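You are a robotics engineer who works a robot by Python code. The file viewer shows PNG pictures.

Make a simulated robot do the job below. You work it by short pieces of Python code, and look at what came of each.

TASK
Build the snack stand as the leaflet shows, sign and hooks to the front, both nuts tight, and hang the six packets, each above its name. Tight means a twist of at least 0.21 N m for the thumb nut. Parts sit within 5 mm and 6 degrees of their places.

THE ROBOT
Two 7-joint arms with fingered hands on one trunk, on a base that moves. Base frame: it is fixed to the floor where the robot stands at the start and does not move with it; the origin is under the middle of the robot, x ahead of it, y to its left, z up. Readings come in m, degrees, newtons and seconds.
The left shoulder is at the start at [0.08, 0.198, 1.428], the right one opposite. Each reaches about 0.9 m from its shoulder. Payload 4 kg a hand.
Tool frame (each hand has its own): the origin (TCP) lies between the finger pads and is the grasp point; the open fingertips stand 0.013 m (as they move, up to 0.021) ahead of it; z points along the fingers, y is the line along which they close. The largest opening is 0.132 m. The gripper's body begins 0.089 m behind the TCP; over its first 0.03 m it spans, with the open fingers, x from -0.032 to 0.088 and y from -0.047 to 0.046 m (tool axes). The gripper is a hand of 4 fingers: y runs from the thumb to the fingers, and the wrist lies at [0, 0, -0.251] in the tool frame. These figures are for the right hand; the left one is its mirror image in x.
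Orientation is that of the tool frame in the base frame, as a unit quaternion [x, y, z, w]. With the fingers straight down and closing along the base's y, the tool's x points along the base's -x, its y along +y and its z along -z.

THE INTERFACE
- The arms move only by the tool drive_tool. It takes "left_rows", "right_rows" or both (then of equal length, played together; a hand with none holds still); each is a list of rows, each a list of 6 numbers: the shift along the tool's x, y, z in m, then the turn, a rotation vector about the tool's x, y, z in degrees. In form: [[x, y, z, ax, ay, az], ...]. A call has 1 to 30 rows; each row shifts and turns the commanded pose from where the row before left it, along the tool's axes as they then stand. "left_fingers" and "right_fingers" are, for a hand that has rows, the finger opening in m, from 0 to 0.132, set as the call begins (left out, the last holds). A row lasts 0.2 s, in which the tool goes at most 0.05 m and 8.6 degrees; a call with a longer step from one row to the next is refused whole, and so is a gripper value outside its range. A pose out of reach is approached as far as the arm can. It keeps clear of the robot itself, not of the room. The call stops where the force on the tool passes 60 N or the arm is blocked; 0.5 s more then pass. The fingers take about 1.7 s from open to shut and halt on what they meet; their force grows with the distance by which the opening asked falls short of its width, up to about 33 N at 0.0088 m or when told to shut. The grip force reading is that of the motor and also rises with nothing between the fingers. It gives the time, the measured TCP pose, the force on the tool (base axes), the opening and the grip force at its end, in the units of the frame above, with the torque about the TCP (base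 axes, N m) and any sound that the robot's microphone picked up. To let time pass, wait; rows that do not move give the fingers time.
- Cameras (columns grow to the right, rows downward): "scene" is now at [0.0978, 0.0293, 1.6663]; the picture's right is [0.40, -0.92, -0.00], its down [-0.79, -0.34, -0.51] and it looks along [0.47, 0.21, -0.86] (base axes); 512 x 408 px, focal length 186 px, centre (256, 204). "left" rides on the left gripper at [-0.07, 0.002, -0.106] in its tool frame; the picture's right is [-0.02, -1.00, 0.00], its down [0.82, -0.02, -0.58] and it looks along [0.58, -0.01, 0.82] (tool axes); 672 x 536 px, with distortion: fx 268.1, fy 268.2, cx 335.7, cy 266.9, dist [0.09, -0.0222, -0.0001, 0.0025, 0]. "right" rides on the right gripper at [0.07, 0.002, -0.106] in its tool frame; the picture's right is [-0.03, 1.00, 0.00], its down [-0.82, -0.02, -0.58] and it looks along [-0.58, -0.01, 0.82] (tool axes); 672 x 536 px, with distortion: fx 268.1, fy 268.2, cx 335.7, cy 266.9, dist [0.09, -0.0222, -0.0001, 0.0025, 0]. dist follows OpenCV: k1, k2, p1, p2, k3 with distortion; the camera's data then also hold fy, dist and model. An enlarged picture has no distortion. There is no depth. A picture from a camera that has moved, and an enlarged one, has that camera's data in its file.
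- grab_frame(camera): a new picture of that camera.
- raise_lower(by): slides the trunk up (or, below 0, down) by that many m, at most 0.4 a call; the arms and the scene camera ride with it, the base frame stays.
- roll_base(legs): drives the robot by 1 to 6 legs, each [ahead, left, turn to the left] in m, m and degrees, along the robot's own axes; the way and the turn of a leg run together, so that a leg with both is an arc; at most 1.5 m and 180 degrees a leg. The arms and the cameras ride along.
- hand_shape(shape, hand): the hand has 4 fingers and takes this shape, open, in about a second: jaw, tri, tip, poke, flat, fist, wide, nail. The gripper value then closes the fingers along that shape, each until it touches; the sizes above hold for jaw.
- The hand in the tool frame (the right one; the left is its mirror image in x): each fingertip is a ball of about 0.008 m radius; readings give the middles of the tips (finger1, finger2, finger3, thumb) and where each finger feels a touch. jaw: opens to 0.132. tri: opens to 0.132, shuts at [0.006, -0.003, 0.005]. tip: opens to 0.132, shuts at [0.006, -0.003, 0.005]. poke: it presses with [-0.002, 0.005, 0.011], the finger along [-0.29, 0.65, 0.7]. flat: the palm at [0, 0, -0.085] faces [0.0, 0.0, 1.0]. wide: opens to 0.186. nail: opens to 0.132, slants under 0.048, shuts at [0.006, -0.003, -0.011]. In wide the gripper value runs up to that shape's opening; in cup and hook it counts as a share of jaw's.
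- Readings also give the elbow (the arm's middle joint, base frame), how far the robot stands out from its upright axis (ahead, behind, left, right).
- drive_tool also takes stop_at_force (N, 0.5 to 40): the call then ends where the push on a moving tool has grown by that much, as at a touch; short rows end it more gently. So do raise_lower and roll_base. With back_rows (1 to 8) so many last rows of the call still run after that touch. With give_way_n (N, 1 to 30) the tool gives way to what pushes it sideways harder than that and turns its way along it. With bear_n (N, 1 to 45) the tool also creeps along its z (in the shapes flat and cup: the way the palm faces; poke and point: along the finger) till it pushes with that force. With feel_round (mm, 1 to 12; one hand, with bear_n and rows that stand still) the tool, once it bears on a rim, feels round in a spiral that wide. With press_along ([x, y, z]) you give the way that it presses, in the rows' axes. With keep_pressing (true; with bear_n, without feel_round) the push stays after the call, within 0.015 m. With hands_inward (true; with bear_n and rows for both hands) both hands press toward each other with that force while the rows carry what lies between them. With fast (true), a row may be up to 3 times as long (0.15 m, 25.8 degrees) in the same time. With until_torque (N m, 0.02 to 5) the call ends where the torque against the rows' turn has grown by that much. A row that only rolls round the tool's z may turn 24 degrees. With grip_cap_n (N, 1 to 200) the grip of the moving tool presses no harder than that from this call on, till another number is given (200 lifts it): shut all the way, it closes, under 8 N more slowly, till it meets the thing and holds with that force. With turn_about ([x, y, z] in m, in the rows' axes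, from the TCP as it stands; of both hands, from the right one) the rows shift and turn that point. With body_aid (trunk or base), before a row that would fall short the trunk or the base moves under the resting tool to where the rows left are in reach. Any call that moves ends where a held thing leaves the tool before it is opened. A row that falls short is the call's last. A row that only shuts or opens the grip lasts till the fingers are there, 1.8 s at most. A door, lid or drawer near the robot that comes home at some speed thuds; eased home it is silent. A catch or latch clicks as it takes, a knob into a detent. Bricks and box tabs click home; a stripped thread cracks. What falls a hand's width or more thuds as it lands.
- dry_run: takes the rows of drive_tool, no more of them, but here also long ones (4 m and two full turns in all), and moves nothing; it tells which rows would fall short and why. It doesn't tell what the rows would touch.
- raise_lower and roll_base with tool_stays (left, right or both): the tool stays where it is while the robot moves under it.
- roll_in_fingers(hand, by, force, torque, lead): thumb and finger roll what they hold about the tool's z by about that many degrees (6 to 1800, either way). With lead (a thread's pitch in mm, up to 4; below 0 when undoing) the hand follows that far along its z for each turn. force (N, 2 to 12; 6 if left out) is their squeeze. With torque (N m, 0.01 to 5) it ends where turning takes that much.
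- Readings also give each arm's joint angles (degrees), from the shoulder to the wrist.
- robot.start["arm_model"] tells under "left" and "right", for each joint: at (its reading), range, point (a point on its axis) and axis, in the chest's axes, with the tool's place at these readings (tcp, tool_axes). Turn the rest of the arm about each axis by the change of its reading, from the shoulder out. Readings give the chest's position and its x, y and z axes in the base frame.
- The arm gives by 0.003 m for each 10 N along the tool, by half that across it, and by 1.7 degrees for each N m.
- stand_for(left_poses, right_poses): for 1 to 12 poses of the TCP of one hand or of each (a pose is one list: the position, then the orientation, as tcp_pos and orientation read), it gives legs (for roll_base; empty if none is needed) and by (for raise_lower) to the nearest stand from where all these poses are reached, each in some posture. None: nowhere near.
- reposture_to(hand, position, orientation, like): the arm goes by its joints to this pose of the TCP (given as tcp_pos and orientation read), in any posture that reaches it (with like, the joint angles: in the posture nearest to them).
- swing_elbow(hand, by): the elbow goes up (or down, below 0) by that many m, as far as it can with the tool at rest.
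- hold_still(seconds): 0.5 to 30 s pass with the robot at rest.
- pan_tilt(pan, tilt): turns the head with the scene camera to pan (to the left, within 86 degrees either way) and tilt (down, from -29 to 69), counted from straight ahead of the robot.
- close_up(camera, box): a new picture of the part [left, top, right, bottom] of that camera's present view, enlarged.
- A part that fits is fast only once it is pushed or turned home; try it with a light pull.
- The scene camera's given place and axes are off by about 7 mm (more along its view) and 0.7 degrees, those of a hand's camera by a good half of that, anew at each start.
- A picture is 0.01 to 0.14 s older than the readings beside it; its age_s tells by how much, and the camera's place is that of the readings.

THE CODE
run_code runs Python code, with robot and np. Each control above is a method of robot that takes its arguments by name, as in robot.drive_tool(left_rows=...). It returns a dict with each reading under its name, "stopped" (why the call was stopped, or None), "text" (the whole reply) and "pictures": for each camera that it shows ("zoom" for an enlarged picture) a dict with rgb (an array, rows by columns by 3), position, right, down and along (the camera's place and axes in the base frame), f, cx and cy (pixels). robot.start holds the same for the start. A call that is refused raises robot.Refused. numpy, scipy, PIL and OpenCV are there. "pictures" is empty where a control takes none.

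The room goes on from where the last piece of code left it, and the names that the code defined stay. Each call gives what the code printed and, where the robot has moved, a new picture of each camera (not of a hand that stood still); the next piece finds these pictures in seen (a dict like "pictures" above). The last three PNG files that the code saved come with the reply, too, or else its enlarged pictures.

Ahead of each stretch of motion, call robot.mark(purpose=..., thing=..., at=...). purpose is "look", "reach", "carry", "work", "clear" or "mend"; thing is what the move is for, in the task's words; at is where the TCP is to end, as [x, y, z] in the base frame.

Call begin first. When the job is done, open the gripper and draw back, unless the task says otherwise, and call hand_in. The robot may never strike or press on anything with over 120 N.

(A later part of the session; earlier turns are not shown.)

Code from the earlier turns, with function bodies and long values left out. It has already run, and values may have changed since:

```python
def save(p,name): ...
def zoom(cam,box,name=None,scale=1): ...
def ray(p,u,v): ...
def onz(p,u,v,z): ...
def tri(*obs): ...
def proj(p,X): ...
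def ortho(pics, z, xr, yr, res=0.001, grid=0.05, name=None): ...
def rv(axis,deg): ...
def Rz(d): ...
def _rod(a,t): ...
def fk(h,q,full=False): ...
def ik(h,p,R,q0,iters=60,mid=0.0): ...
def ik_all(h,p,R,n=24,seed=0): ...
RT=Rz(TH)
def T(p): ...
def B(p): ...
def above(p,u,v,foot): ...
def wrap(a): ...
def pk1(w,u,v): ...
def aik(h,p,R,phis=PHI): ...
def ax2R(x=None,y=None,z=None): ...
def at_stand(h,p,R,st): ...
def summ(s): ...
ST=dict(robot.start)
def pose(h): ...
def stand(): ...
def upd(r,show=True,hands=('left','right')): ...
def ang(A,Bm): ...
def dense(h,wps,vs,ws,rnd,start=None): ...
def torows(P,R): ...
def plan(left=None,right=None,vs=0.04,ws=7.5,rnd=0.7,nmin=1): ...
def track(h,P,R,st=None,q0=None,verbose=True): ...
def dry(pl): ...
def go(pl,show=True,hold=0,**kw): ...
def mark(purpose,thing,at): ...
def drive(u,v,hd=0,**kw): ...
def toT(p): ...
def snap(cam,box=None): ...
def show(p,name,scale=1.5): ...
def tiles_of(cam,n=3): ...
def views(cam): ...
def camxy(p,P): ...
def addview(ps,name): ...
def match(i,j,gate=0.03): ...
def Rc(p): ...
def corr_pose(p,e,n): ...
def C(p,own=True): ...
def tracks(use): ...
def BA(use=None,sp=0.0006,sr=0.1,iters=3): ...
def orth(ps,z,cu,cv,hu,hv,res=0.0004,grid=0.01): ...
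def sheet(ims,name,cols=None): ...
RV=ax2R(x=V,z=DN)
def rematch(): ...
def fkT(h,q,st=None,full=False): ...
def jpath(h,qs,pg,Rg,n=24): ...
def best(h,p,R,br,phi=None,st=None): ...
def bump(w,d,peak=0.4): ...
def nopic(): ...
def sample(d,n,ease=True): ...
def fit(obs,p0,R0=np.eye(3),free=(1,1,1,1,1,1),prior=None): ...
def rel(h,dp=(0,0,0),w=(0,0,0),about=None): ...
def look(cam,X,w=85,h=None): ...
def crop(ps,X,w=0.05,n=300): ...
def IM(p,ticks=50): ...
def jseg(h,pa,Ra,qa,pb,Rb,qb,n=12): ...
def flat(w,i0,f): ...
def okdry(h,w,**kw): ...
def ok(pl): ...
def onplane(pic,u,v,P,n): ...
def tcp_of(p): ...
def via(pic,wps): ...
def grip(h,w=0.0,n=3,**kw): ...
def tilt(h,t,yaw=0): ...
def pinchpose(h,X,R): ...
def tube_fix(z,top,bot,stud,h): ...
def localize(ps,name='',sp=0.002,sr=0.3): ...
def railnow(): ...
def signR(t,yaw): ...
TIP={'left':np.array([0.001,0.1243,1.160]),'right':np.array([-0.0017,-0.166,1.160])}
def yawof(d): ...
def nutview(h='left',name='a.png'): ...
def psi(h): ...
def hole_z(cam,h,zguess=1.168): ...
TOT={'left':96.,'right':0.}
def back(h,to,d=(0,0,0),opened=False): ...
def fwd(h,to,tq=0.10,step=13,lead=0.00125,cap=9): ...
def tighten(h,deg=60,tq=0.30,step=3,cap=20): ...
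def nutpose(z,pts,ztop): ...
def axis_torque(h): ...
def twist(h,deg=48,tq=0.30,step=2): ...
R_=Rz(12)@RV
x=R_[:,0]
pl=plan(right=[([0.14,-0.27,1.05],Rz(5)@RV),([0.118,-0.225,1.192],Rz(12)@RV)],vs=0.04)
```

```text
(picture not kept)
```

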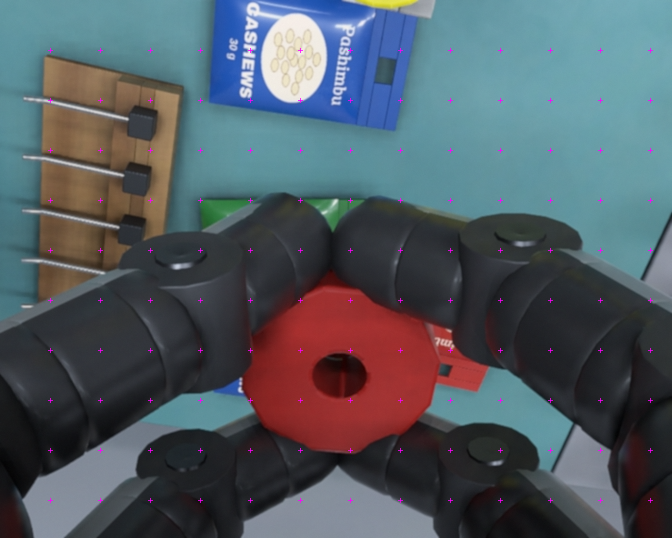

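```python
zt=snap('right',[305,56,417,146]); zn=snap('right',[286,213,398,303]); sheet([IM(zt),IM(zn)],'a.png')
print(proj(C(zt),np.array([TIP['right'],TIP['right']-[0,0,0.0125]])))
```

```text
[[367.5685 306.3503]
 [353.7207 289.236 ]]
at 352 s; pictures: a.png
```

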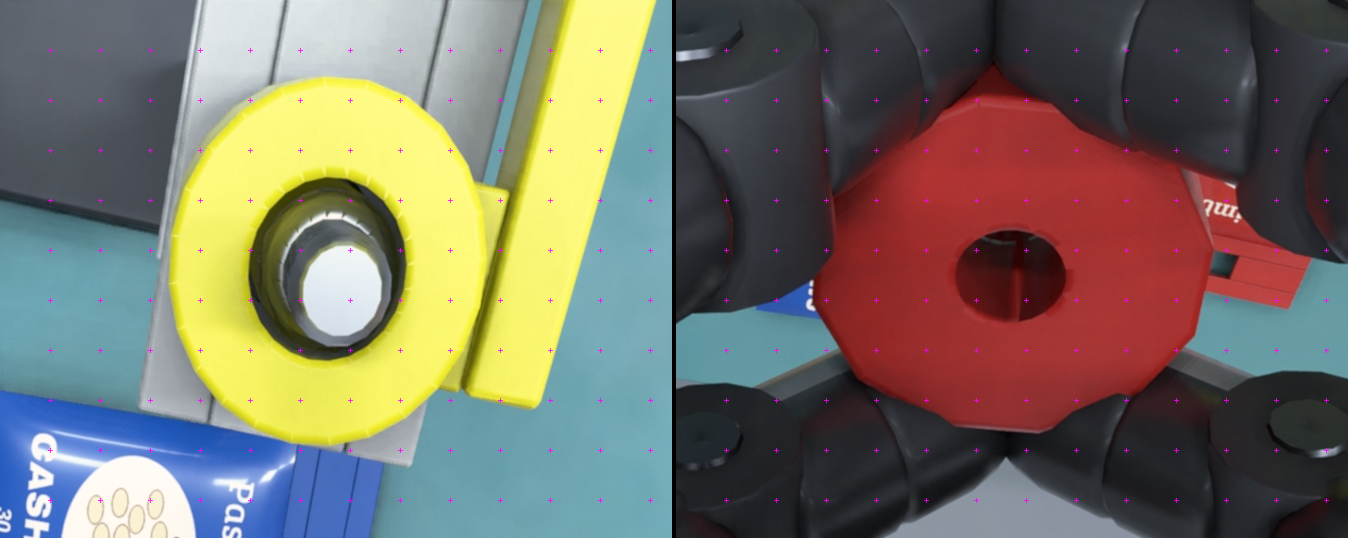

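```python
tp=onz(C(zt),343,290,1.160); rg=onz(C(zt),328,262,1.1475); print(tp,rg)
print('tip dia',np.linalg.norm(onz(C(zt),303,290,1.16)-onz(C(zt),383,290,1.16)),'ring dia',np.linalg.norm(onz(C(zt),171,262,1.1475)-onz(C(zt),487,262,1.1475)))
pt,Rt=tcp_of(zn)
hn=onz(C(zn),335,276,pt[2]+0.0016); HN=Rt.T@(hn-pt); print('hole in tool',HN)
c3,a3,r3=nutpose(zn,[(139,282),(184,378),(277,425),(368,430),(517,334),(537,250),(300,104),(385,108)],pt[2]+0.0016); print(Rt.T@(np.r_[c3,pt[2]+0.0016]-pt))
s1=look('scene',TIP['right'],40); sheet([IM(crop(s1,TIP['right'],0.06,500))],'a.png'); nopic()
```

```text
[-0.0038 -0.1653  1.16  ] [-0.0042 -0.1645  1.1475]
tip dia 0.006109066310718935 ring dia 0.025989346849864925
hole in tool [ 0.0001  0.0015 -0.0016]
centre [-0.0023 -0.2243] R 0.015812558326641878 corner angle mod 30 -9.462651664661157
[-0.0002  0.0016 -0.0016]
at 352 s; pictures: a.png, z.png
```

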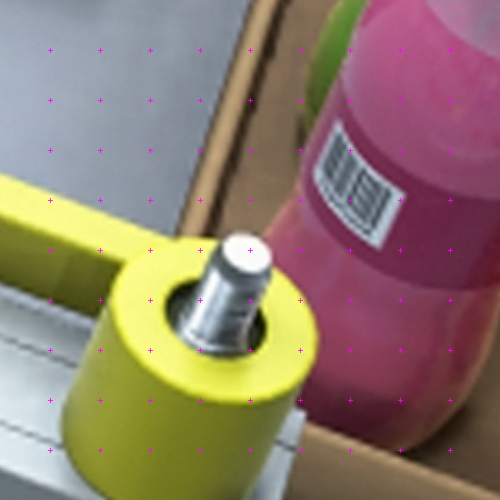

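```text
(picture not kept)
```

```python
TIP['right']=np.array([tp[0],tp[1],1.160]); HN=np.array([0,0.0015,0]); R12=Rz(12)@RV
goal=np.r_[tp[:2],1.181]-R12@HN
w=via(zt,[(goal+[0,-0.012,0.008],R12),(goal,R12)])
pl=plan(right=w,vs=0.02)
if ok(pl):
    r=go(pl,hold=2)
    V14=localize(views('right')); 
    zn=snap('right',[266,200,416,320]); s1=look('scene',TIP['right'],40)
    sheet([IM(zn),IM(crop(s1,TIP['right']+[0,0,0.005],0.06,536))],'a.png'); nopic()
    pt,Rt=tcp_of(zn); print(pt, pt+Rt@HN, proj(C(zn),np.array([TIP['right'],[rg[0],rg[1],1.1475]])))
```

```text
t 354.3 stopped: None stand [-0.617 -0.149 -0.118  1.428]
  right [-0.0009 -0.1646  1.1767] x [-0.209  0.978 -0.002] z [ 0.001 -0.001 -1.   ] F [0.2 0.4 0.1] M [-0.03  0.02 -0.01] w 0.0035 gf 5.5 q [ -19   39   54   21   61 -150   68] elb [-0.281 -0.263  1.341]
  extra {'left_mean force': [-0.09, -0.01, 0.02], 'right_mean force': [0.02, 0.04, -0.29], 'right_touch': [[0.0146, 0.0075, 0.0039], [-0.0152, 0.0051, 0.0047], [-0.0154, -0.0023, 0.0044], [0.0157, -0.004, 0.0034]], "right joints allow a turn about the tool's z of": [110.0, -250.0]}
localize right 116 of 131 [ 0.23  0.59  0.04  0.03  0.05 -0.04]
[-0.0007 -0.1664  1.1775] [ 0.0007 -0.1661  1.1775] [[301.1447 164.6127]
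 [299.8754 110.3119]]
at 354 s; pictures: scene, right, left, a.png, z.png
```

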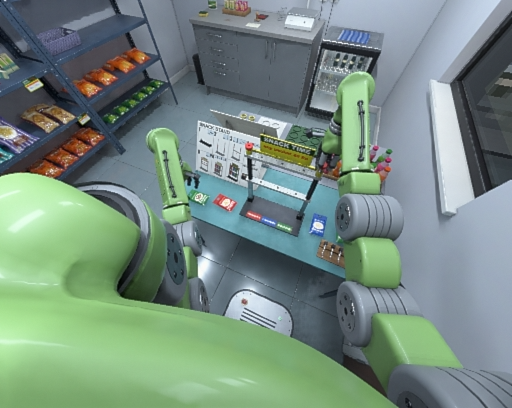

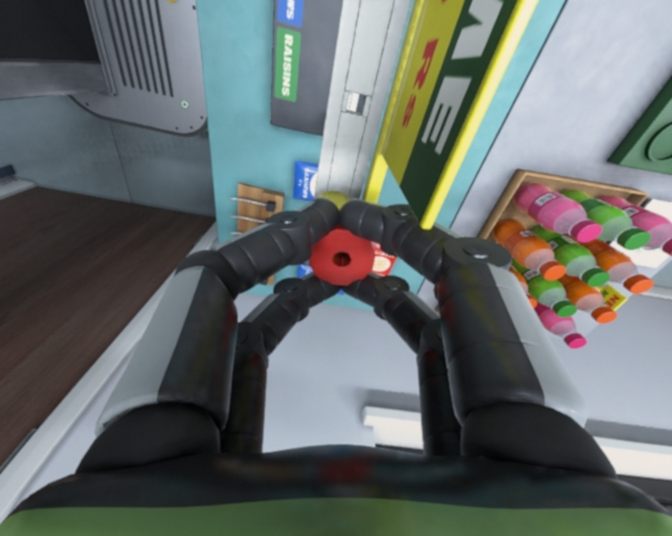

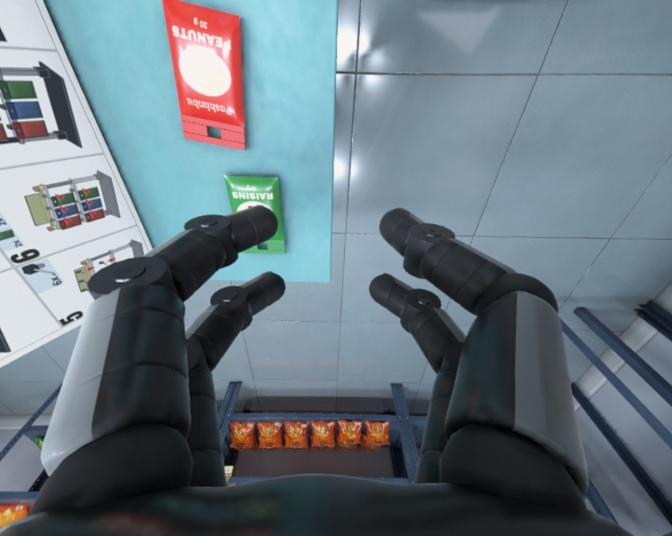

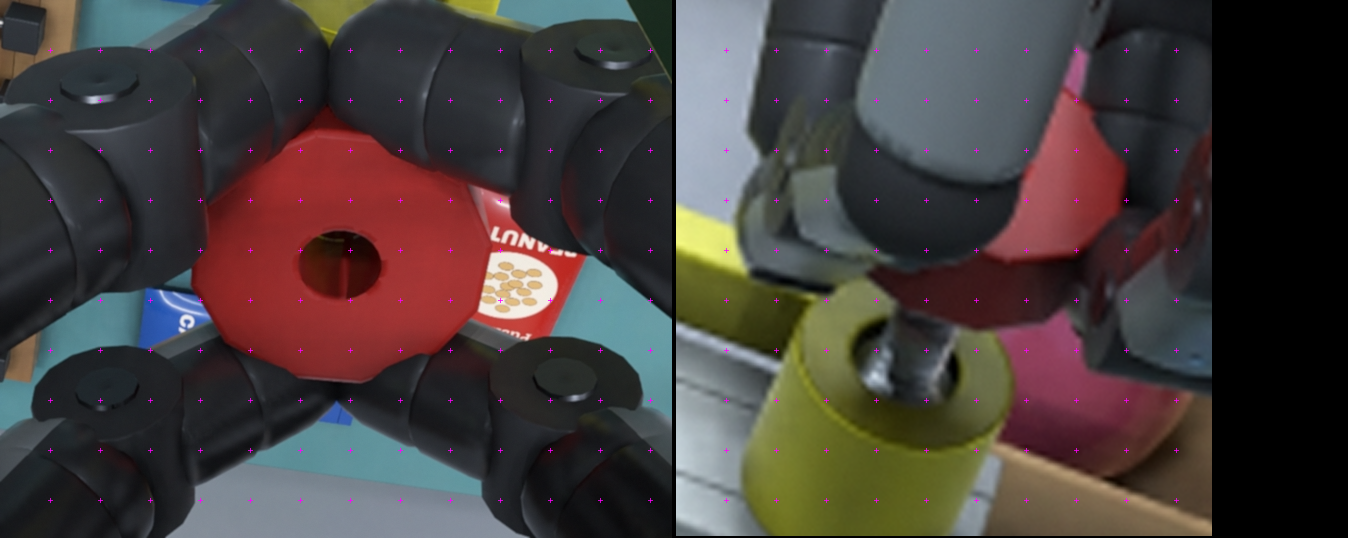

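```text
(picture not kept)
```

```python
d=np.r_[TIP['right'][:2]-(pt+Rt@HN)[:2],0.0]; print(d)
pl=plan(right=[rel('right',d)],nmin=1)
r=go(pl,hold=2)
V14=localize(views('right')); 
zn=snap('right',[266,170,416,290]); s1=look('scene',TIP['right'],40)
sheet([IM(zn),IM(crop(s1,TIP['right']+[0,0,0.005],0.06,536))],'a.png'); nopic()
pt,Rt=tcp_of(zn); print(pt, pt+Rt@HN, proj(C(zn),np.array([TIP['right'],[rg[0],rg[1],1.1475]])))
```

```text
[-0.0046  0.0008  0.    ]
t 355.0 stopped: None stand [-0.617 -0.149 -0.118  1.428]
  right [-0.0046 -0.1653  1.1776] x [-0.209  0.978 -0.002] z [ 0.001 -0.001 -1.   ] F [-0.2  0.1 -1.1] M [ 0.02 -0.02 -0.01] w 0.0035 gf 5.7 q [ -19   38   56   21   62 -150   69] elb [-0.287 -0.263  1.34 ]
  extra {'left_mean force': [0.28, 0.04, -0.42], 'right_mean force': [-0.39, -0.25, -0.46], 'right_touch': [[0.0145, 0.0074, 0.0035], [-0.0144, 0.0045, 0.0035], [-0.0156, -0.0036, 0.0038], [0.0152, -0.0042, 0.0038]], "right joints allow a turn about the tool's z of": [110.0, -250.0]}
localize right 124 of 143 [0.96 0.35 0.02 0.03 0.07 0.02]
[-0.0059 -0.1656  1.1779] [-0.0044 -0.1652  1.1779] [[341.9637 309.0306]
 [337.9125 254.3512]]
at 355 s; pictures: scene, right, a.png, z.png
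```

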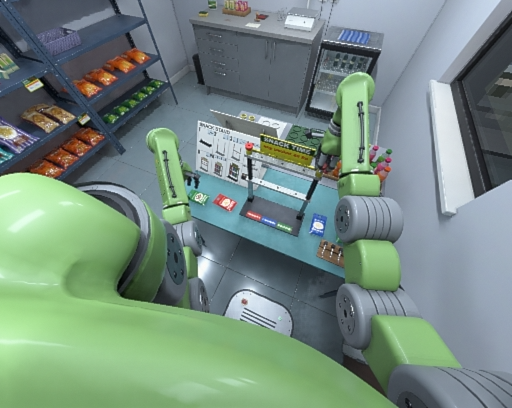

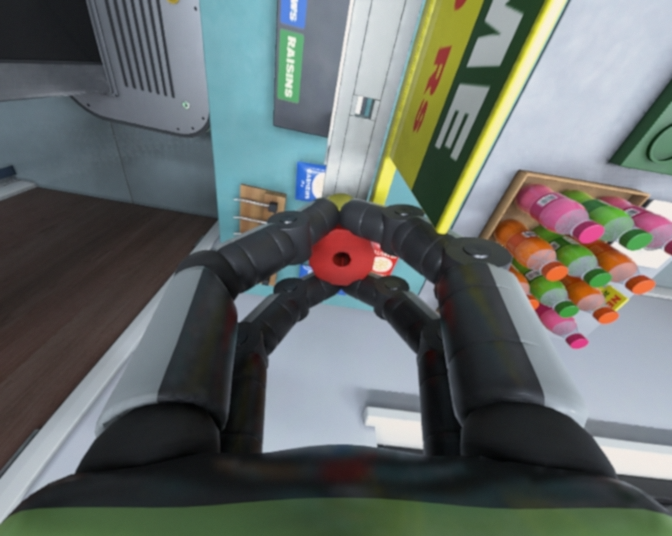

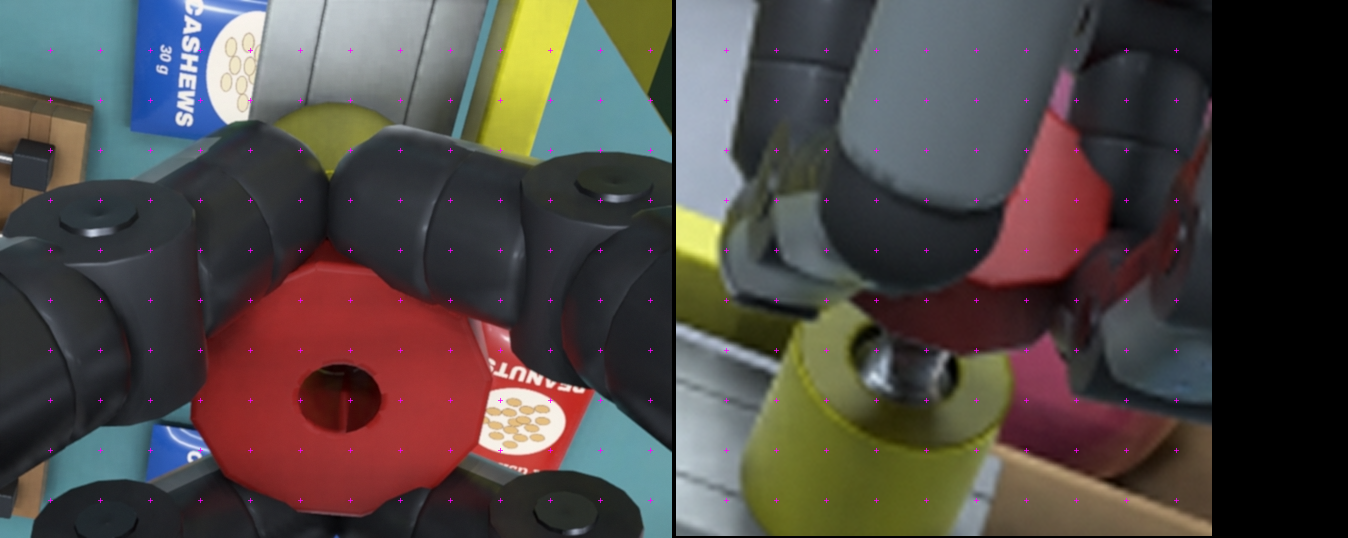

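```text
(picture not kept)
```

```python
R_=pose('right')[1]; dl=R_.T@np.array([0.0005,0,0])
rows=[[float(dl[0]),float(dl[1]),0.001,0,0,0]]+[[0,0,0.0012,0,0,0]]*8
r=upd(robot.drive_tool(right_rows=rows,stop_at_force=2.5),hands=('right',))
zn=nutview('right')
```

```text
t 357.6 stopped: stopped in row 9 (right hand): the force on the tool changed by as much as was asked; the commanded pose now lies on the row's line, as far along as the tool got stand [-0.617 -0.149 -0.118  1.428]
  right [-0.0055 -0.1653  1.1701] x [-0.207  0.978 -0.002] z [ 0.001 -0.001 -1.   ] F [ 0.7 -2.4  0.6] M [ 0.03 -0.01  0.02] w 0.0033 gf 5.7 q [ -19   37   55   22   61 -149   68] elb [-0.289 -0.263  1.335]
  extra {'right_touch': [[0.0142, 0.0057, 0.0031], [-0.0153, 0.005, 0.0039], [-0.0151, -0.0034, 0.0045], [0.0158, -0.003, 0.0038]], "right joints allow a turn about the tool's z of": [110.0, -250.0], 'stopped in row 9 (right hand)': "the force on the tool changed by as much as was asked; the commanded pose now lies on the row's line, as far along as the tool got"}
at 358 s; pictures: scene, right, a.png
```

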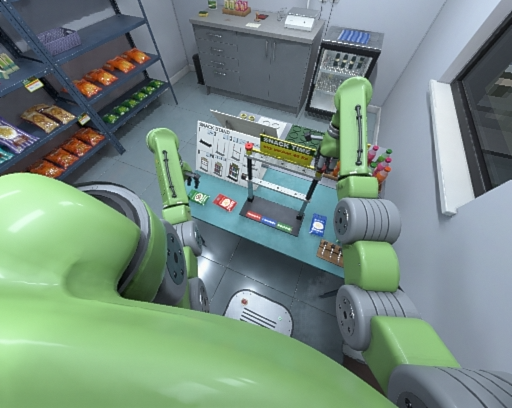

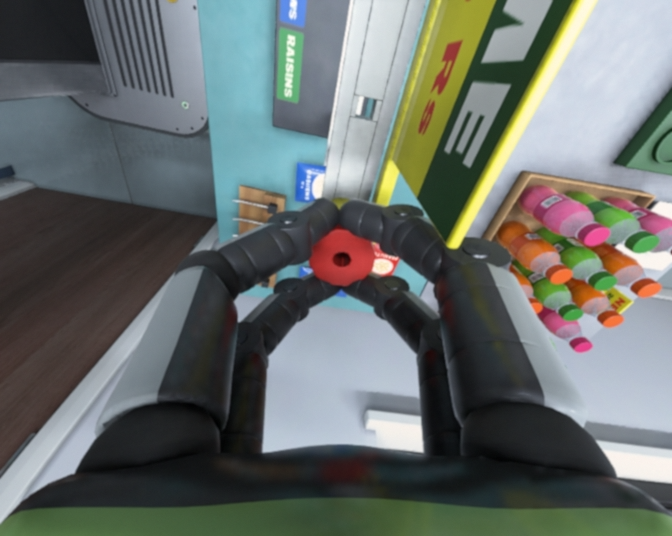

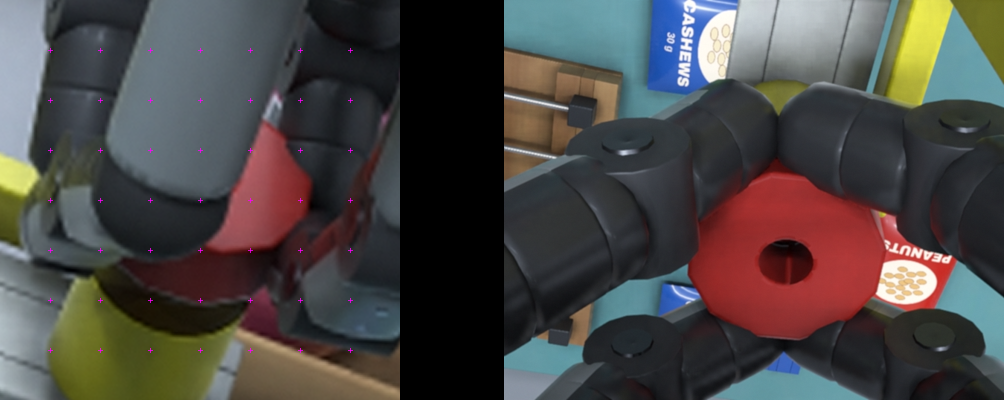

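```python
mark('work','right thumb nut',[TIP['right'][0],TIP['right'][1],1.166])
p0=psi('right')
r=upd(robot.drive_tool(right_rows=[[0,0,0,0,0,7.5]]*10,bear_n=2,turn_about=[0,0.001,0],until_torque=0.12),hands=('right',)); TOT['right']+=p0-psi('right'); print(psi('right'))
zn=nutview('right')
```

```text
t 360.1 stopped: None stand [-0.617 -0.149 -0.118  1.428]
  right [-0.0054 -0.1643  1.1673] x [ 0.89   0.457 -0.006] z [-0.006 -0.001 -1.   ] F [ 0.1 -0.3  0.9] M [ 0.03 -0.01  0.01] w 0.0033 gf 6.3 q [ -19   39   65    1   50 -134  131] elb [-0.296 -0.262  1.376]
  extra {'right_touch': [[0.0148, 0.006, 0.0027], [-0.0155, 0.005, 0.0037], [-0.0153, -0.0027, 0.0027], [0.0137, -0.0027, 0.004]], "right joints allow a turn about the tool's z of": [40.0, -320.0]}
-62.833019694862436
at 360 s; pictures: scene, right, a.png
```

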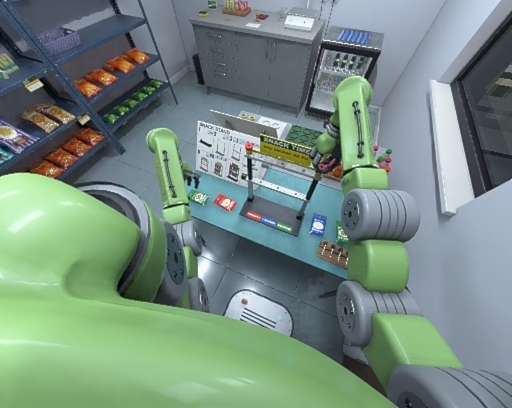

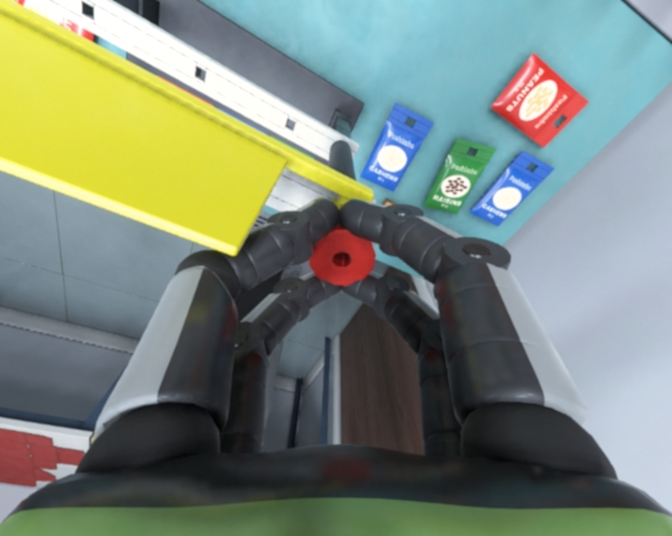

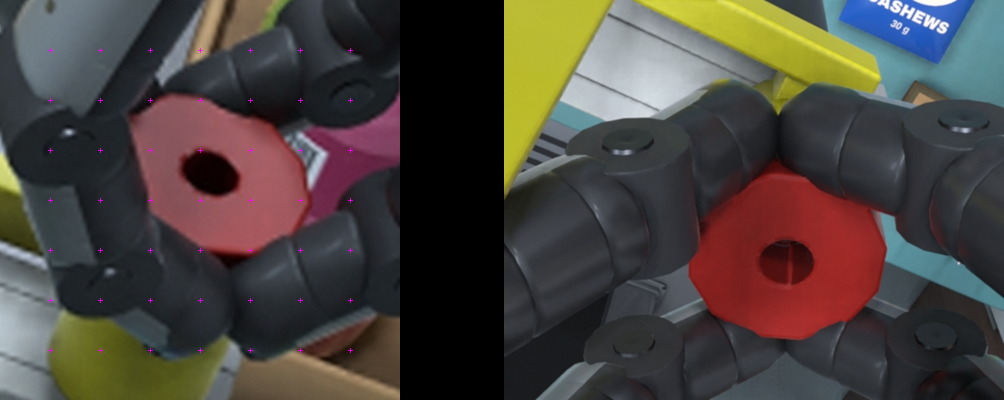

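```python
r=back('right',12)
print(pose('right')[0],psi('right'),np.round(RT.T@ST['right_ft_force'],1),r['stopped'])
zn=nutview('right')
```

```text
[-0.0048 -0.1631  1.1683] 11.83399555991032 [-0.6  0.3  0.8] None
at 363 s; pictures: scene, right, a.png
```

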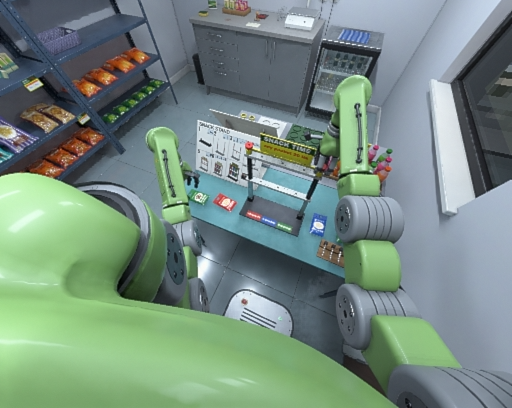

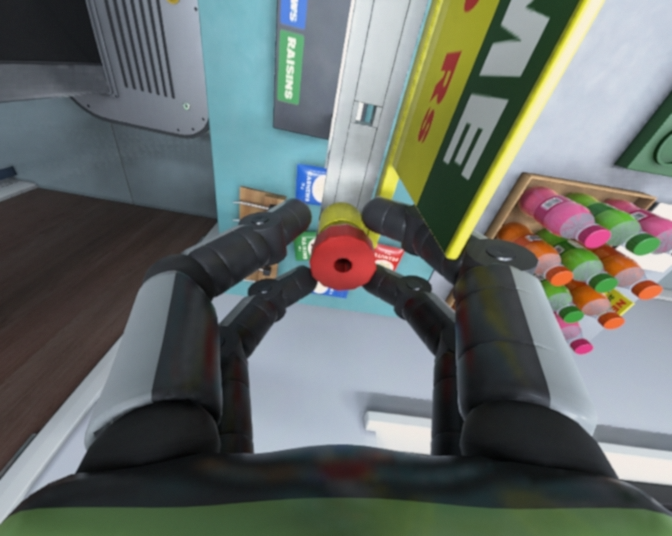

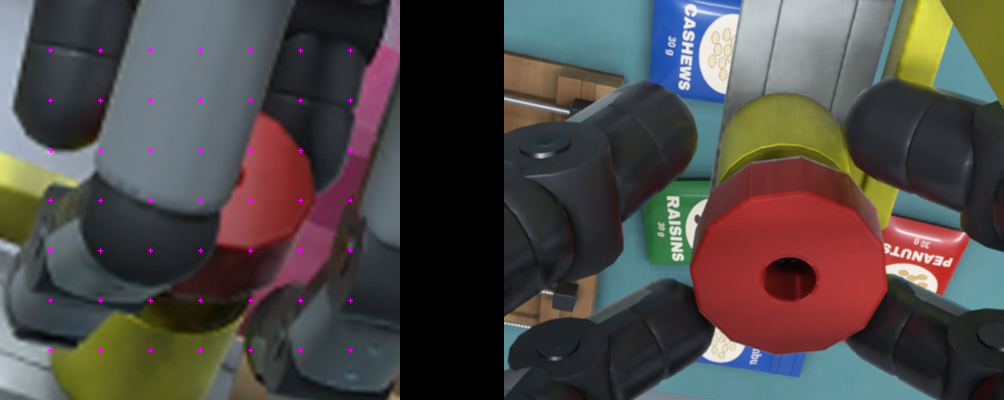

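```python
pts=[((x-504)*1.344,y*1.344) for x,y in [(804,192),(758,197),(716,222),(695,261),(699,303),(726,339),(770,354),(817,349),(858,324),(882,285),(877,243),(846,209)]]
pt,Rt=tcp_of(zn)
for zt_ in (1.168,1.170,1.172):
    c3,a3,r3=nutpose(zn,pts,zt_); print(zt_,Rt.T@(np.r_[c3,zt_]-pt))
```

```text
centre [-0.0029 -0.1668] R 0.016004221736757276 corner angle mod 30 1.1038672754803678
1.168 [-0.0044  0.0017 -0.0001]
centre [-0.0032 -0.1655] R 0.015706968160673473 corner angle mod 30 1.1038672744353475
1.17 [-0.003   0.0016 -0.0021]
centre [-0.0035 -0.1641] R 0.015409714584589578 corner angle mod 30 1.1038672733670842
1.172 [-0.0016  0.0016 -0.0041]
at 363 s; pictures: none, as the robot has not moved
```

```python
NC=np.array([-0.0033,-0.1657])
def fwd2(h,to,d=(0,0,0),tq=0.10,step=13,cap=9):
    a=psi(h)-to; n=int(np.ceil(a/step)); p0=psi(h)
    r=upd(robot.drive_tool(**{h+'_rows':[[float(x) for x in d]+[0,0,0]]+[[0]*6]+[[0,0,0,0,0,a/n]]*n,h+'_fingers':0.0},grip_cap_n=cap,until_torque=tq),False); TOT[h]+=p0-psi(h)
    print(h,'t',ST['clock'],'turned %.0f total %.0f'%(p0-psi(h),TOT[h]),'tcp',pose(h)[0],'F',np.round(RT.T@ST[h+'_ft_force'],1),'Mz',ST[h+'_ft_torque'][2],'gf',ST[h+'_gripper_force'],'w',ST[h+'_grip_width'],r['stopped'],{k:v for k,v in r.items() if k not in robot.start and not any(s in k for s in('touch','mean force','joints allow'))})
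    return r
r=fwd2('right',-63,d=(-0.003,0.001,0.0012))
for k in range(3):
    if r['stopped']: break
    back('right',12); r=fwd2('right',-63)
zn=nutview('right')
```

```text
right t 364.7 turned 75 total 150 tcp [-0.0027 -0.1663  1.1659] F [ 0.7  1.1 -2.2] Mz 0.05 gf 6.5 w 0.0026 None {}
right t 369.8 turned 76 total 225 tcp [-0.0023 -0.1655  1.1657] F [ 0.   1.2 -2.2] Mz 0.03 gf 6.7 w 0.0045 None {}
right t 375.1 turned 75 total 300 tcp [-0.002  -0.1653  1.1661] F [0.  2.2 0. ] Mz 0.1 gf 6.4 w 0.0034 None {}
right t 379.9 turned 75 total 376 tcp [-0.0036 -0.1656  1.1652] F [ 0.4  2.6 -1.1] Mz 0.01 gf 9.0 w 0.0046 None {}
at 380 s; pictures: scene, right, a.png
```

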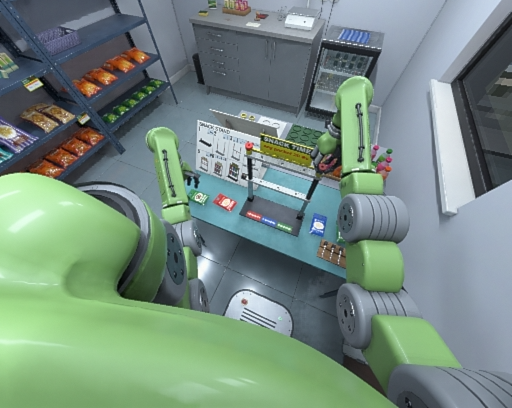

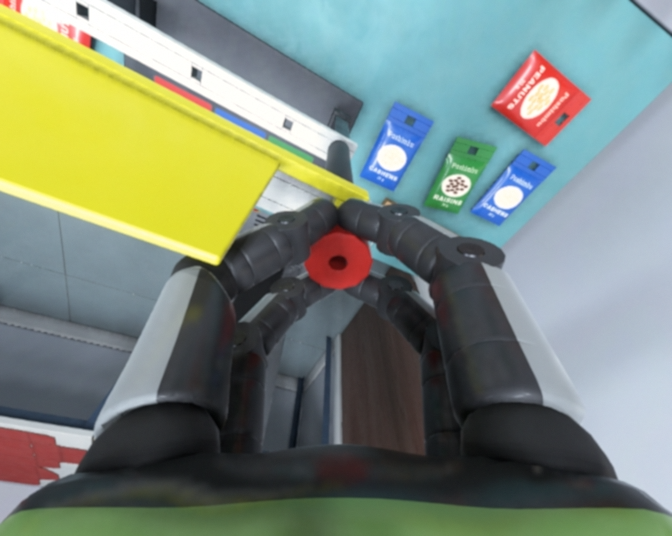

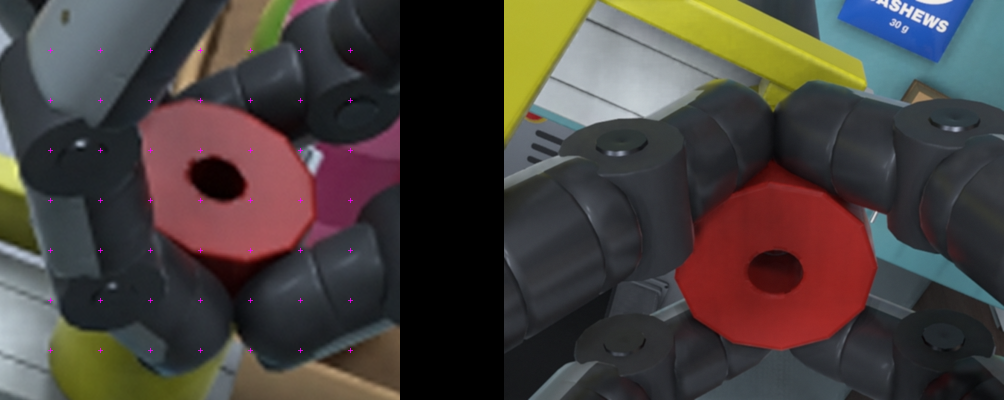

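```python
back('right',12); d=pose('right')[1].T@np.array([0,0.0006,0]); r=fwd2('right',-63,d=d)
for k in range(7):
    if r['stopped']: break
    back('right',12); r=fwd2('right',-63)
zn=nutview('right')
```

```text
right t 384.6 turned 75 total 451 tcp [-0.0036 -0.1654  1.1661] F [ 1.3  0.4 -0.5] Mz 0.04 gf 8.8 w 0.0044 None {}
right t 389.6 turned 75 total 526 tcp [-0.0018 -0.1656  1.1655] F [ 0.2  1.7 -0.4] Mz 0.0 gf 8.4 w 0.0024 None {}
right t 394.2 turned 75 total 601 tcp [-0.0027 -0.1651  1.1655] F [-0.1 -0.6  0.1] Mz 0.06 gf 6.8 w 0.0076 None {}
right t 399.1 turned 75 total 677 tcp [-0.0027 -0.1668  1.1661] F [-0.5  1.4  0.7] Mz 0.04 gf 7.2 w 0.0023 None {}
right t 404.3 turned 75 total 752 tcp [-0.0015 -0.166   1.1674] F [ 0.9 -0.5 -0.1] Mz 0.03 gf 8.6 w 0.0069 None {}
right t 409.6 turned 74 total 827 tcp [-0.0017 -0.1659  1.1667] F [-0.2  1.3  0.5] Mz 0.01 gf 6.2 w 0.0062 None {}
right t 414.9 turned 75 total 902 tcp [-0.0025 -0.165   1.1656] F [ 0.1 -2.2 -0.5] Mz 0.04 gf 8.9 w 0.0048 None {}
right t 421.0 turned 75 total 977 tcp [-0.0038 -0.1653  1.1668] F [1.6 1.  2.1] Mz 0.04 gf 6.3 w 0.0058 None {}
at 421 s; pictures: scene, a.png
```

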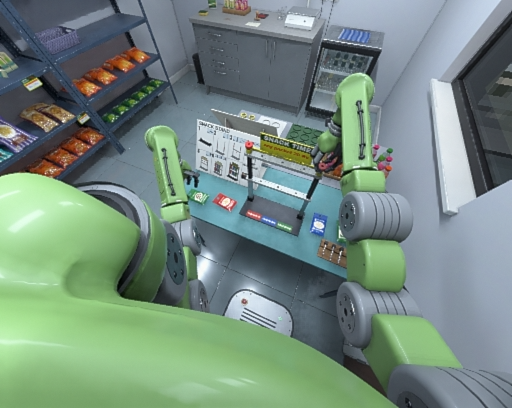

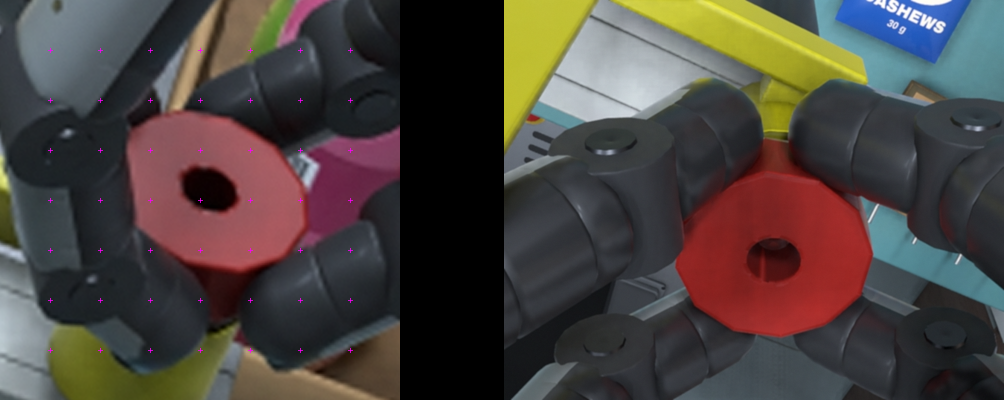

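```python
back('right',12); r=fwd2('right',-63,d=(0,0,0.0015))
for k in range(11):
    if r['stopped']: break
    back('right',12); r=fwd2('right',-63)
zn=nutview('right'); print(psi('right'))
```

```text
right t 426.2 turned 76 total 1053 tcp [-0.0027 -0.1656  1.1653] F [ 0.3  1.2 -1.5] Mz 0.03 gf 8.8 w 0.0052 None {}
right t 431.3 turned 76 total 1129 tcp [-0.0006 -0.166   1.1665] F [ 0.2 -0.6  0.7] Mz -0.01 gf 6.9 w 0.007 None {}
right t 436.4 turned 76 total 1204 tcp [-0.0027 -0.1663  1.1662] F [ 0.5 -0.7  0.1] Mz 0.04 gf 9.4 w 0.006 None {}
right t 441.8 turned 75 total 1280 tcp [-0.0026 -0.1635  1.1647] F [ 0.   0.2 -0.2] Mz 0.01 gf 9.6 w 0.0061 None {}
right t 446.8 turned 76 total 1355 tcp [-0.0025 -0.1639  1.1652] F [-0.1 -0.8 -0.4] Mz 0.02 gf 6.2 w 0.0069 None {}
right t 452.3 turned 75 total 1430 tcp [-0.0031 -0.1654  1.1637] F [ 0.4 -0.1 -1.4] Mz 0.05 gf 9.3 w 0.0051 None {}
right t 457.5 turned 75 total 1505 tcp [-0.0034 -0.1647  1.166 ] F [-0.2 -1.1 -0.3] Mz 0.02 gf 9.0 w 0.007 None {}
right t 462.5 turned 76 total 1581 tcp [-0.0029 -0.1661  1.1638] F [-0.8 -1.4 -0.2] Mz 0.07 gf 9.3 w 0.0031 None {}
right t 467.7 turned 72 total 1652 tcp [-0.0037 -0.1674  1.1642] F [-0.  -0.7  0.5] Mz 0.01 gf 9.1 w 0.0051 stopped in row 8 (right hand): the torque grew by the amount asked; the commanded pose is now the measured one {'stopped in row 8 (right hand)': 'the torque grew by the amount asked; the commanded pose is now the measured one'}
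-59.42752022546296
at 468 s; pictures: scene, right, a.png
```

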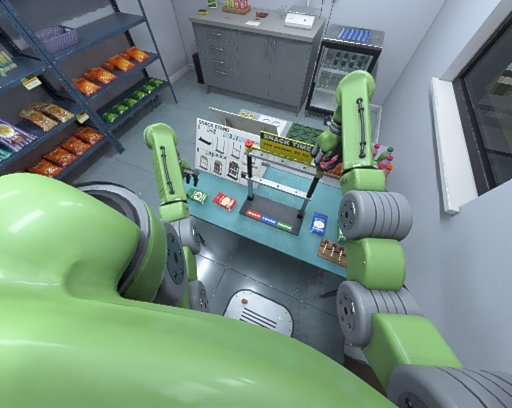

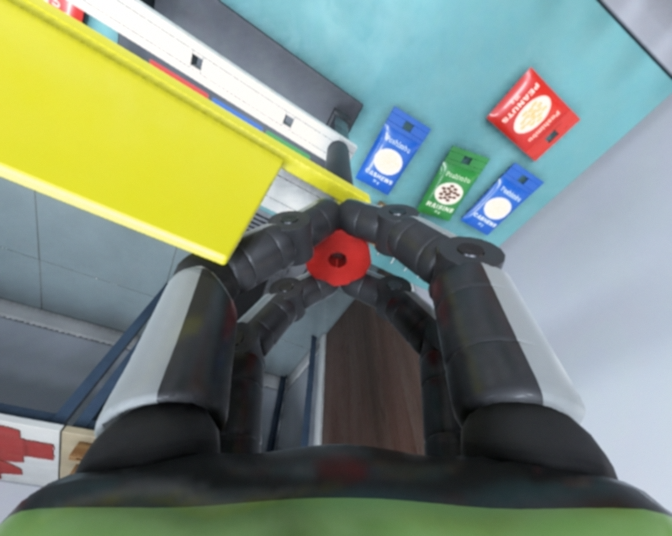

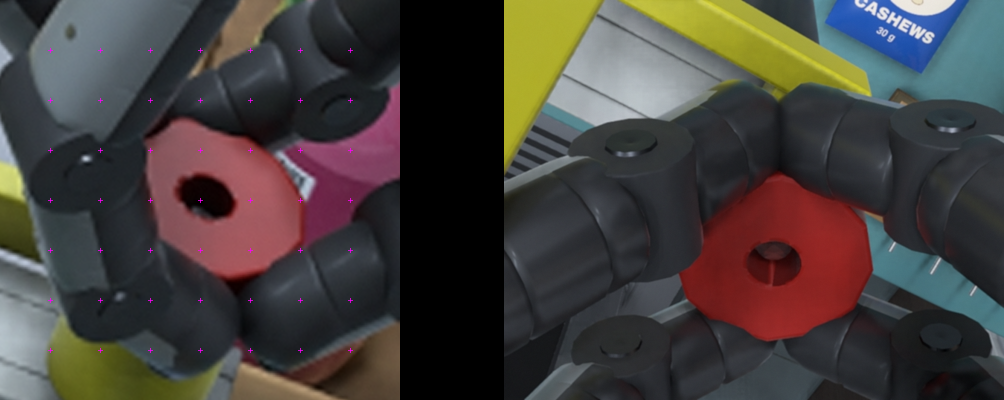

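```python
zq=snap('right',[286,213,398,303]); sheet([IM(zq)],'a.png')
```

```text
at 468 s; pictures: a.png
```

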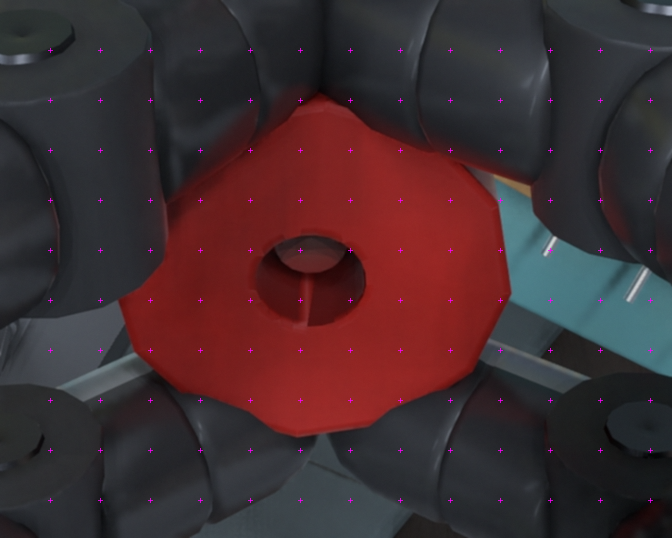

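```python
pts=[(498,207),(511,292),(473,371),(296,436),(135,352),(325,107)]
cq,aq,rq=nutpose(zq,pts,1.166); print(tcp_of(zq)[0],pose('right')[0])
# flats' normals at aq+15 mod 30 ; closing direction y is at angle psi from +u
cands=[aq+15+30*k for k in range(-1,3)]; print(cands)
```

```text
centre [-0.0061 -0.1671] R 0.015994877010904008 corner angle mod 30 -4.711097570720031
[-0.0053 -0.1671  1.1646] [-0.0037 -0.1674  1.1642]
[np.float64(-19.71109757072003), np.float64(10.288902429279968), np.float64(40.28890242927997), np.float64(70.28890242927997)]
at 468 s; pictures: none, as the robot has not moved
```

```python
p_,R_=pose('right'); nc=np.array([-0.0045,-0.1665,1.1645]); ps0=psi('right')
wps=[]
for k in range(1,9):
    ps=ps0+(10.3-ps0)*k/8; Rk=Rz(ps)@RV; s=min(1,k/3)
    wps.append((np.array([nc[0],nc[1],p_[2]])-Rk@np.array([0.018*s,0,0]),Rk))
pl=plan(right=wps,ws=8.3,rnd=0.3)
rows=[[0]*6]*2+torows(*pl['right'])
if ok(pl):
    r=upd(robot.drive_tool(right_rows=rows,right_fingers=0.042),hands=('right',))
    zq=snap('right',[266,160,406,272]); sheet([IM(zq)],'a.png'); print(psi('right'))
```

```text
t 471.1 stopped: None stand [-0.616 -0.15  -0.118  1.417]
  right [ 0.0004 -0.1832  1.1641] x [-0.181  0.983 -0.004] z [ 0.001 -0.004 -1.   ] F [-0.3  0.2  0.2] M [-0.    0.03  0.01] w 0.0427 gf 0.1 q [ -17   37   56   20   61 -149   68] elb [-0.284 -0.272  1.329]
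  extra {"right joints allow a turn about the tool's z of": [110.0, -250.0]}
10.435672260840494
at 471 s; pictures: scene, right, a.png
```

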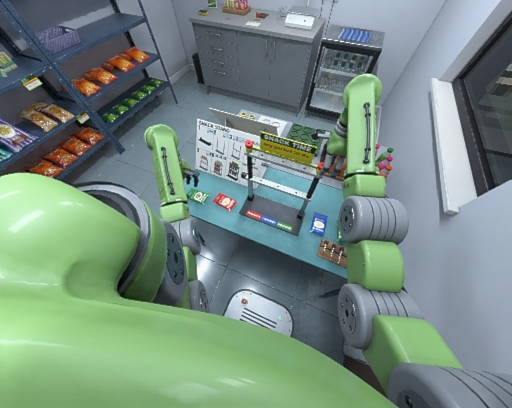

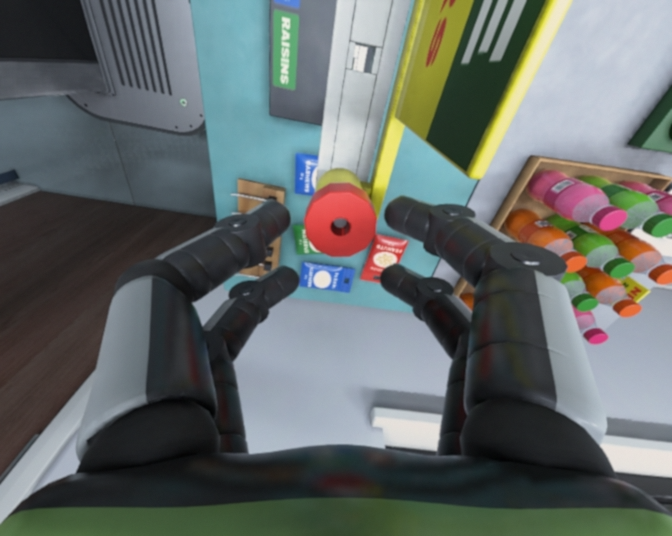

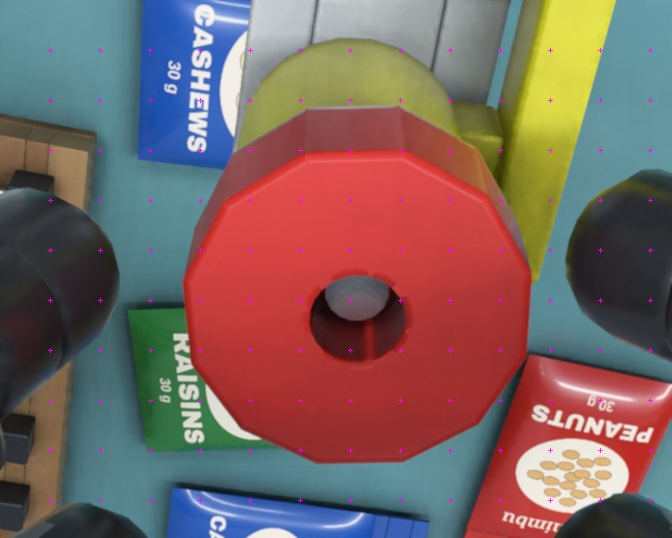

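```python
pts=[(306,153),(404,151),(488,197),(531,276),(526,356),(478,423),(402,461),(317,462),(241,428),(191,361),(185,282),(223,203)]
cq,aq,rq=nutpose(zq,pts,1.166); pt,Rt=tcp_of(zq); d=Rt.T@(np.r_[cq,pt[2]]-pt)-np.array([0.018,0.0003,0]); print(d)
d[1]*=0.7
r=upd(robot.drive_tool(right_rows=[[float(d[0]),float(d[1]),0,0,0,0]]+[[0]*6]*6,right_fingers=0.0,grip_cap_n=28),hands=('right',))
zq=snap('right',[266,160,406,272]); sheet([IM(zq)],'a.png')
```

```text
centre [-0.0029 -0.167 ] R 0.016092565508714858 corner angle mod 30 -5.0142941500774745
[-0.0009  0.0009 -0.0001]
t 473.0 stopped: None stand [-0.615 -0.15  -0.118  1.417]
  right [ 0.0006 -0.1837  1.1643] x [-0.181  0.983 -0.004] z [ 0.001 -0.004 -1.   ] F [-0.6 -0.3  0.3] M [-0.03 -0.   -0.03] w 0.0189 gf 0.0 q [ -17   37   57   20   61 -149   68] elb [-0.284 -0.272  1.329]
  extra {'left_mean force': [0.03, 0.05, 0.01], 'right_mean force': [-0.02, 0.09, 0.27], 'right_touch': [[0.0186, 0.0157, 0.0052], None, None, None], "right joints allow a turn about the tool's z of": [110.0, -250.0]}
at 473 s; pictures: scene, right, a.png
```

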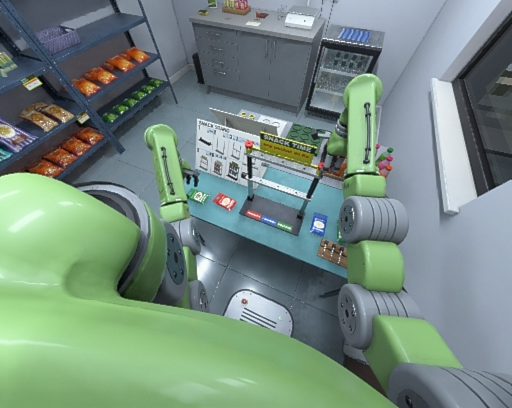

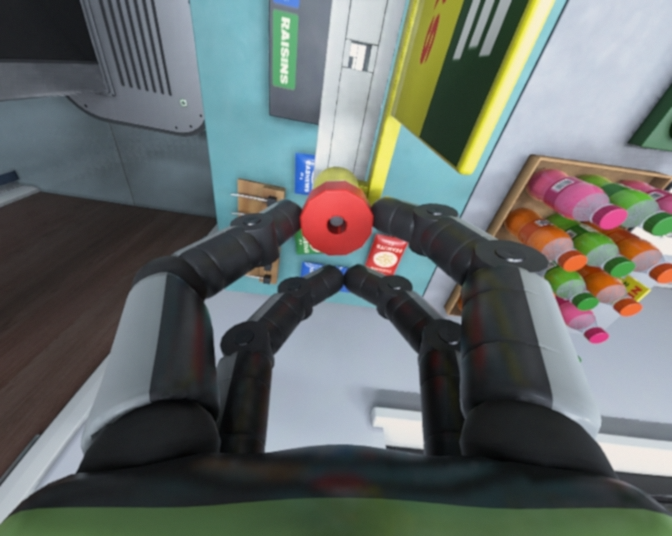

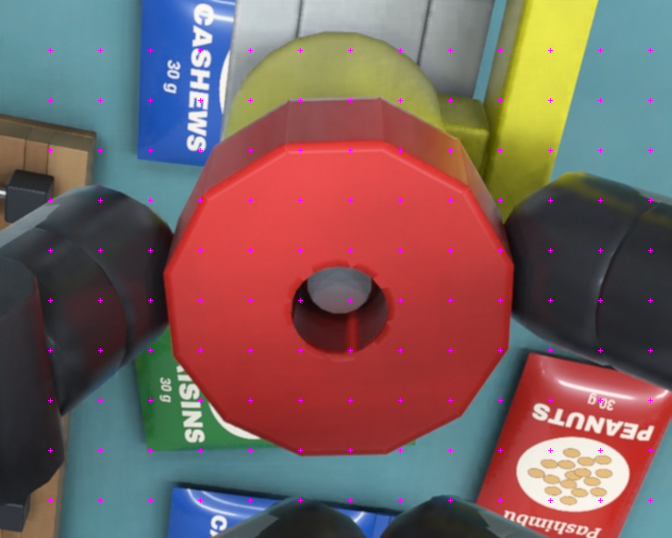

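```python
r=grip('right',0.0,5,grip_cap_n=28)
if ST['right_gripper_force']>15:
    r=twist('right',deg=60,tq=0.30,step=2)
zq2=snap('right',[266,160,406,272]); sheet([IM(zq2)],'a.png'); print(psi('right'))
```

```text
t 474.5 stopped: None stand [-0.616 -0.15  -0.118  1.416]
  right [ 0.0008 -0.1838  1.1636] x [-0.178  0.984 -0.005] z [ 0.004 -0.004 -1.   ] F [ 0.1 -0.1 -0.7] M [-0.05 -0.02 -0.08] w 0.0175 gf 28.0 q [ -17   37   57   20   61 -149   68] elb [-0.287 -0.274  1.332]
  extra {'left_mean force': [-0.06, -0.06, -0.1], 'right_mean force': [0.17, 0.12, 0.1], 'right_touch': [[0.0191, 0.0162, 0.0041], None, None, [0.0176, -0.0155, 0.0045]], "right joints allow a turn about the tool's z of": [110.0, -250.0]}
t 479.5 stopped: stopped in row 13 (right hand): the torque grew by the amount asked; the commanded pose is now the measured one stand [-0.616 -0.15  -0.118  1.416]
  right [-0.0082 -0.1829  1.1628] x [ 0.232  0.973 -0.007] z [-0.    -0.007 -1.   ] F [ 0.4 -0.1  0.6] M [-0.02  0.    0.26] w 0.0175 gf 27.4 q [ -18   35   64   13   57 -145   88] elb [-0.297 -0.271  1.337]
  extra {'right_touch': [[0.0182, 0.0151, 0.0038], None, None, [0.0175, -0.015, 0.0037]], "right joints allow a turn about the tool's z of": [90.0, -270.0], 'stopped in row 13 (right hand)': 'the torque grew by the amount asked; the commanded pose is now the measured one'}
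axis torque -0.079 -> 0.267 turned 23.7
-13.417156304397174
at 479 s; pictures: scene, right, a.png
```

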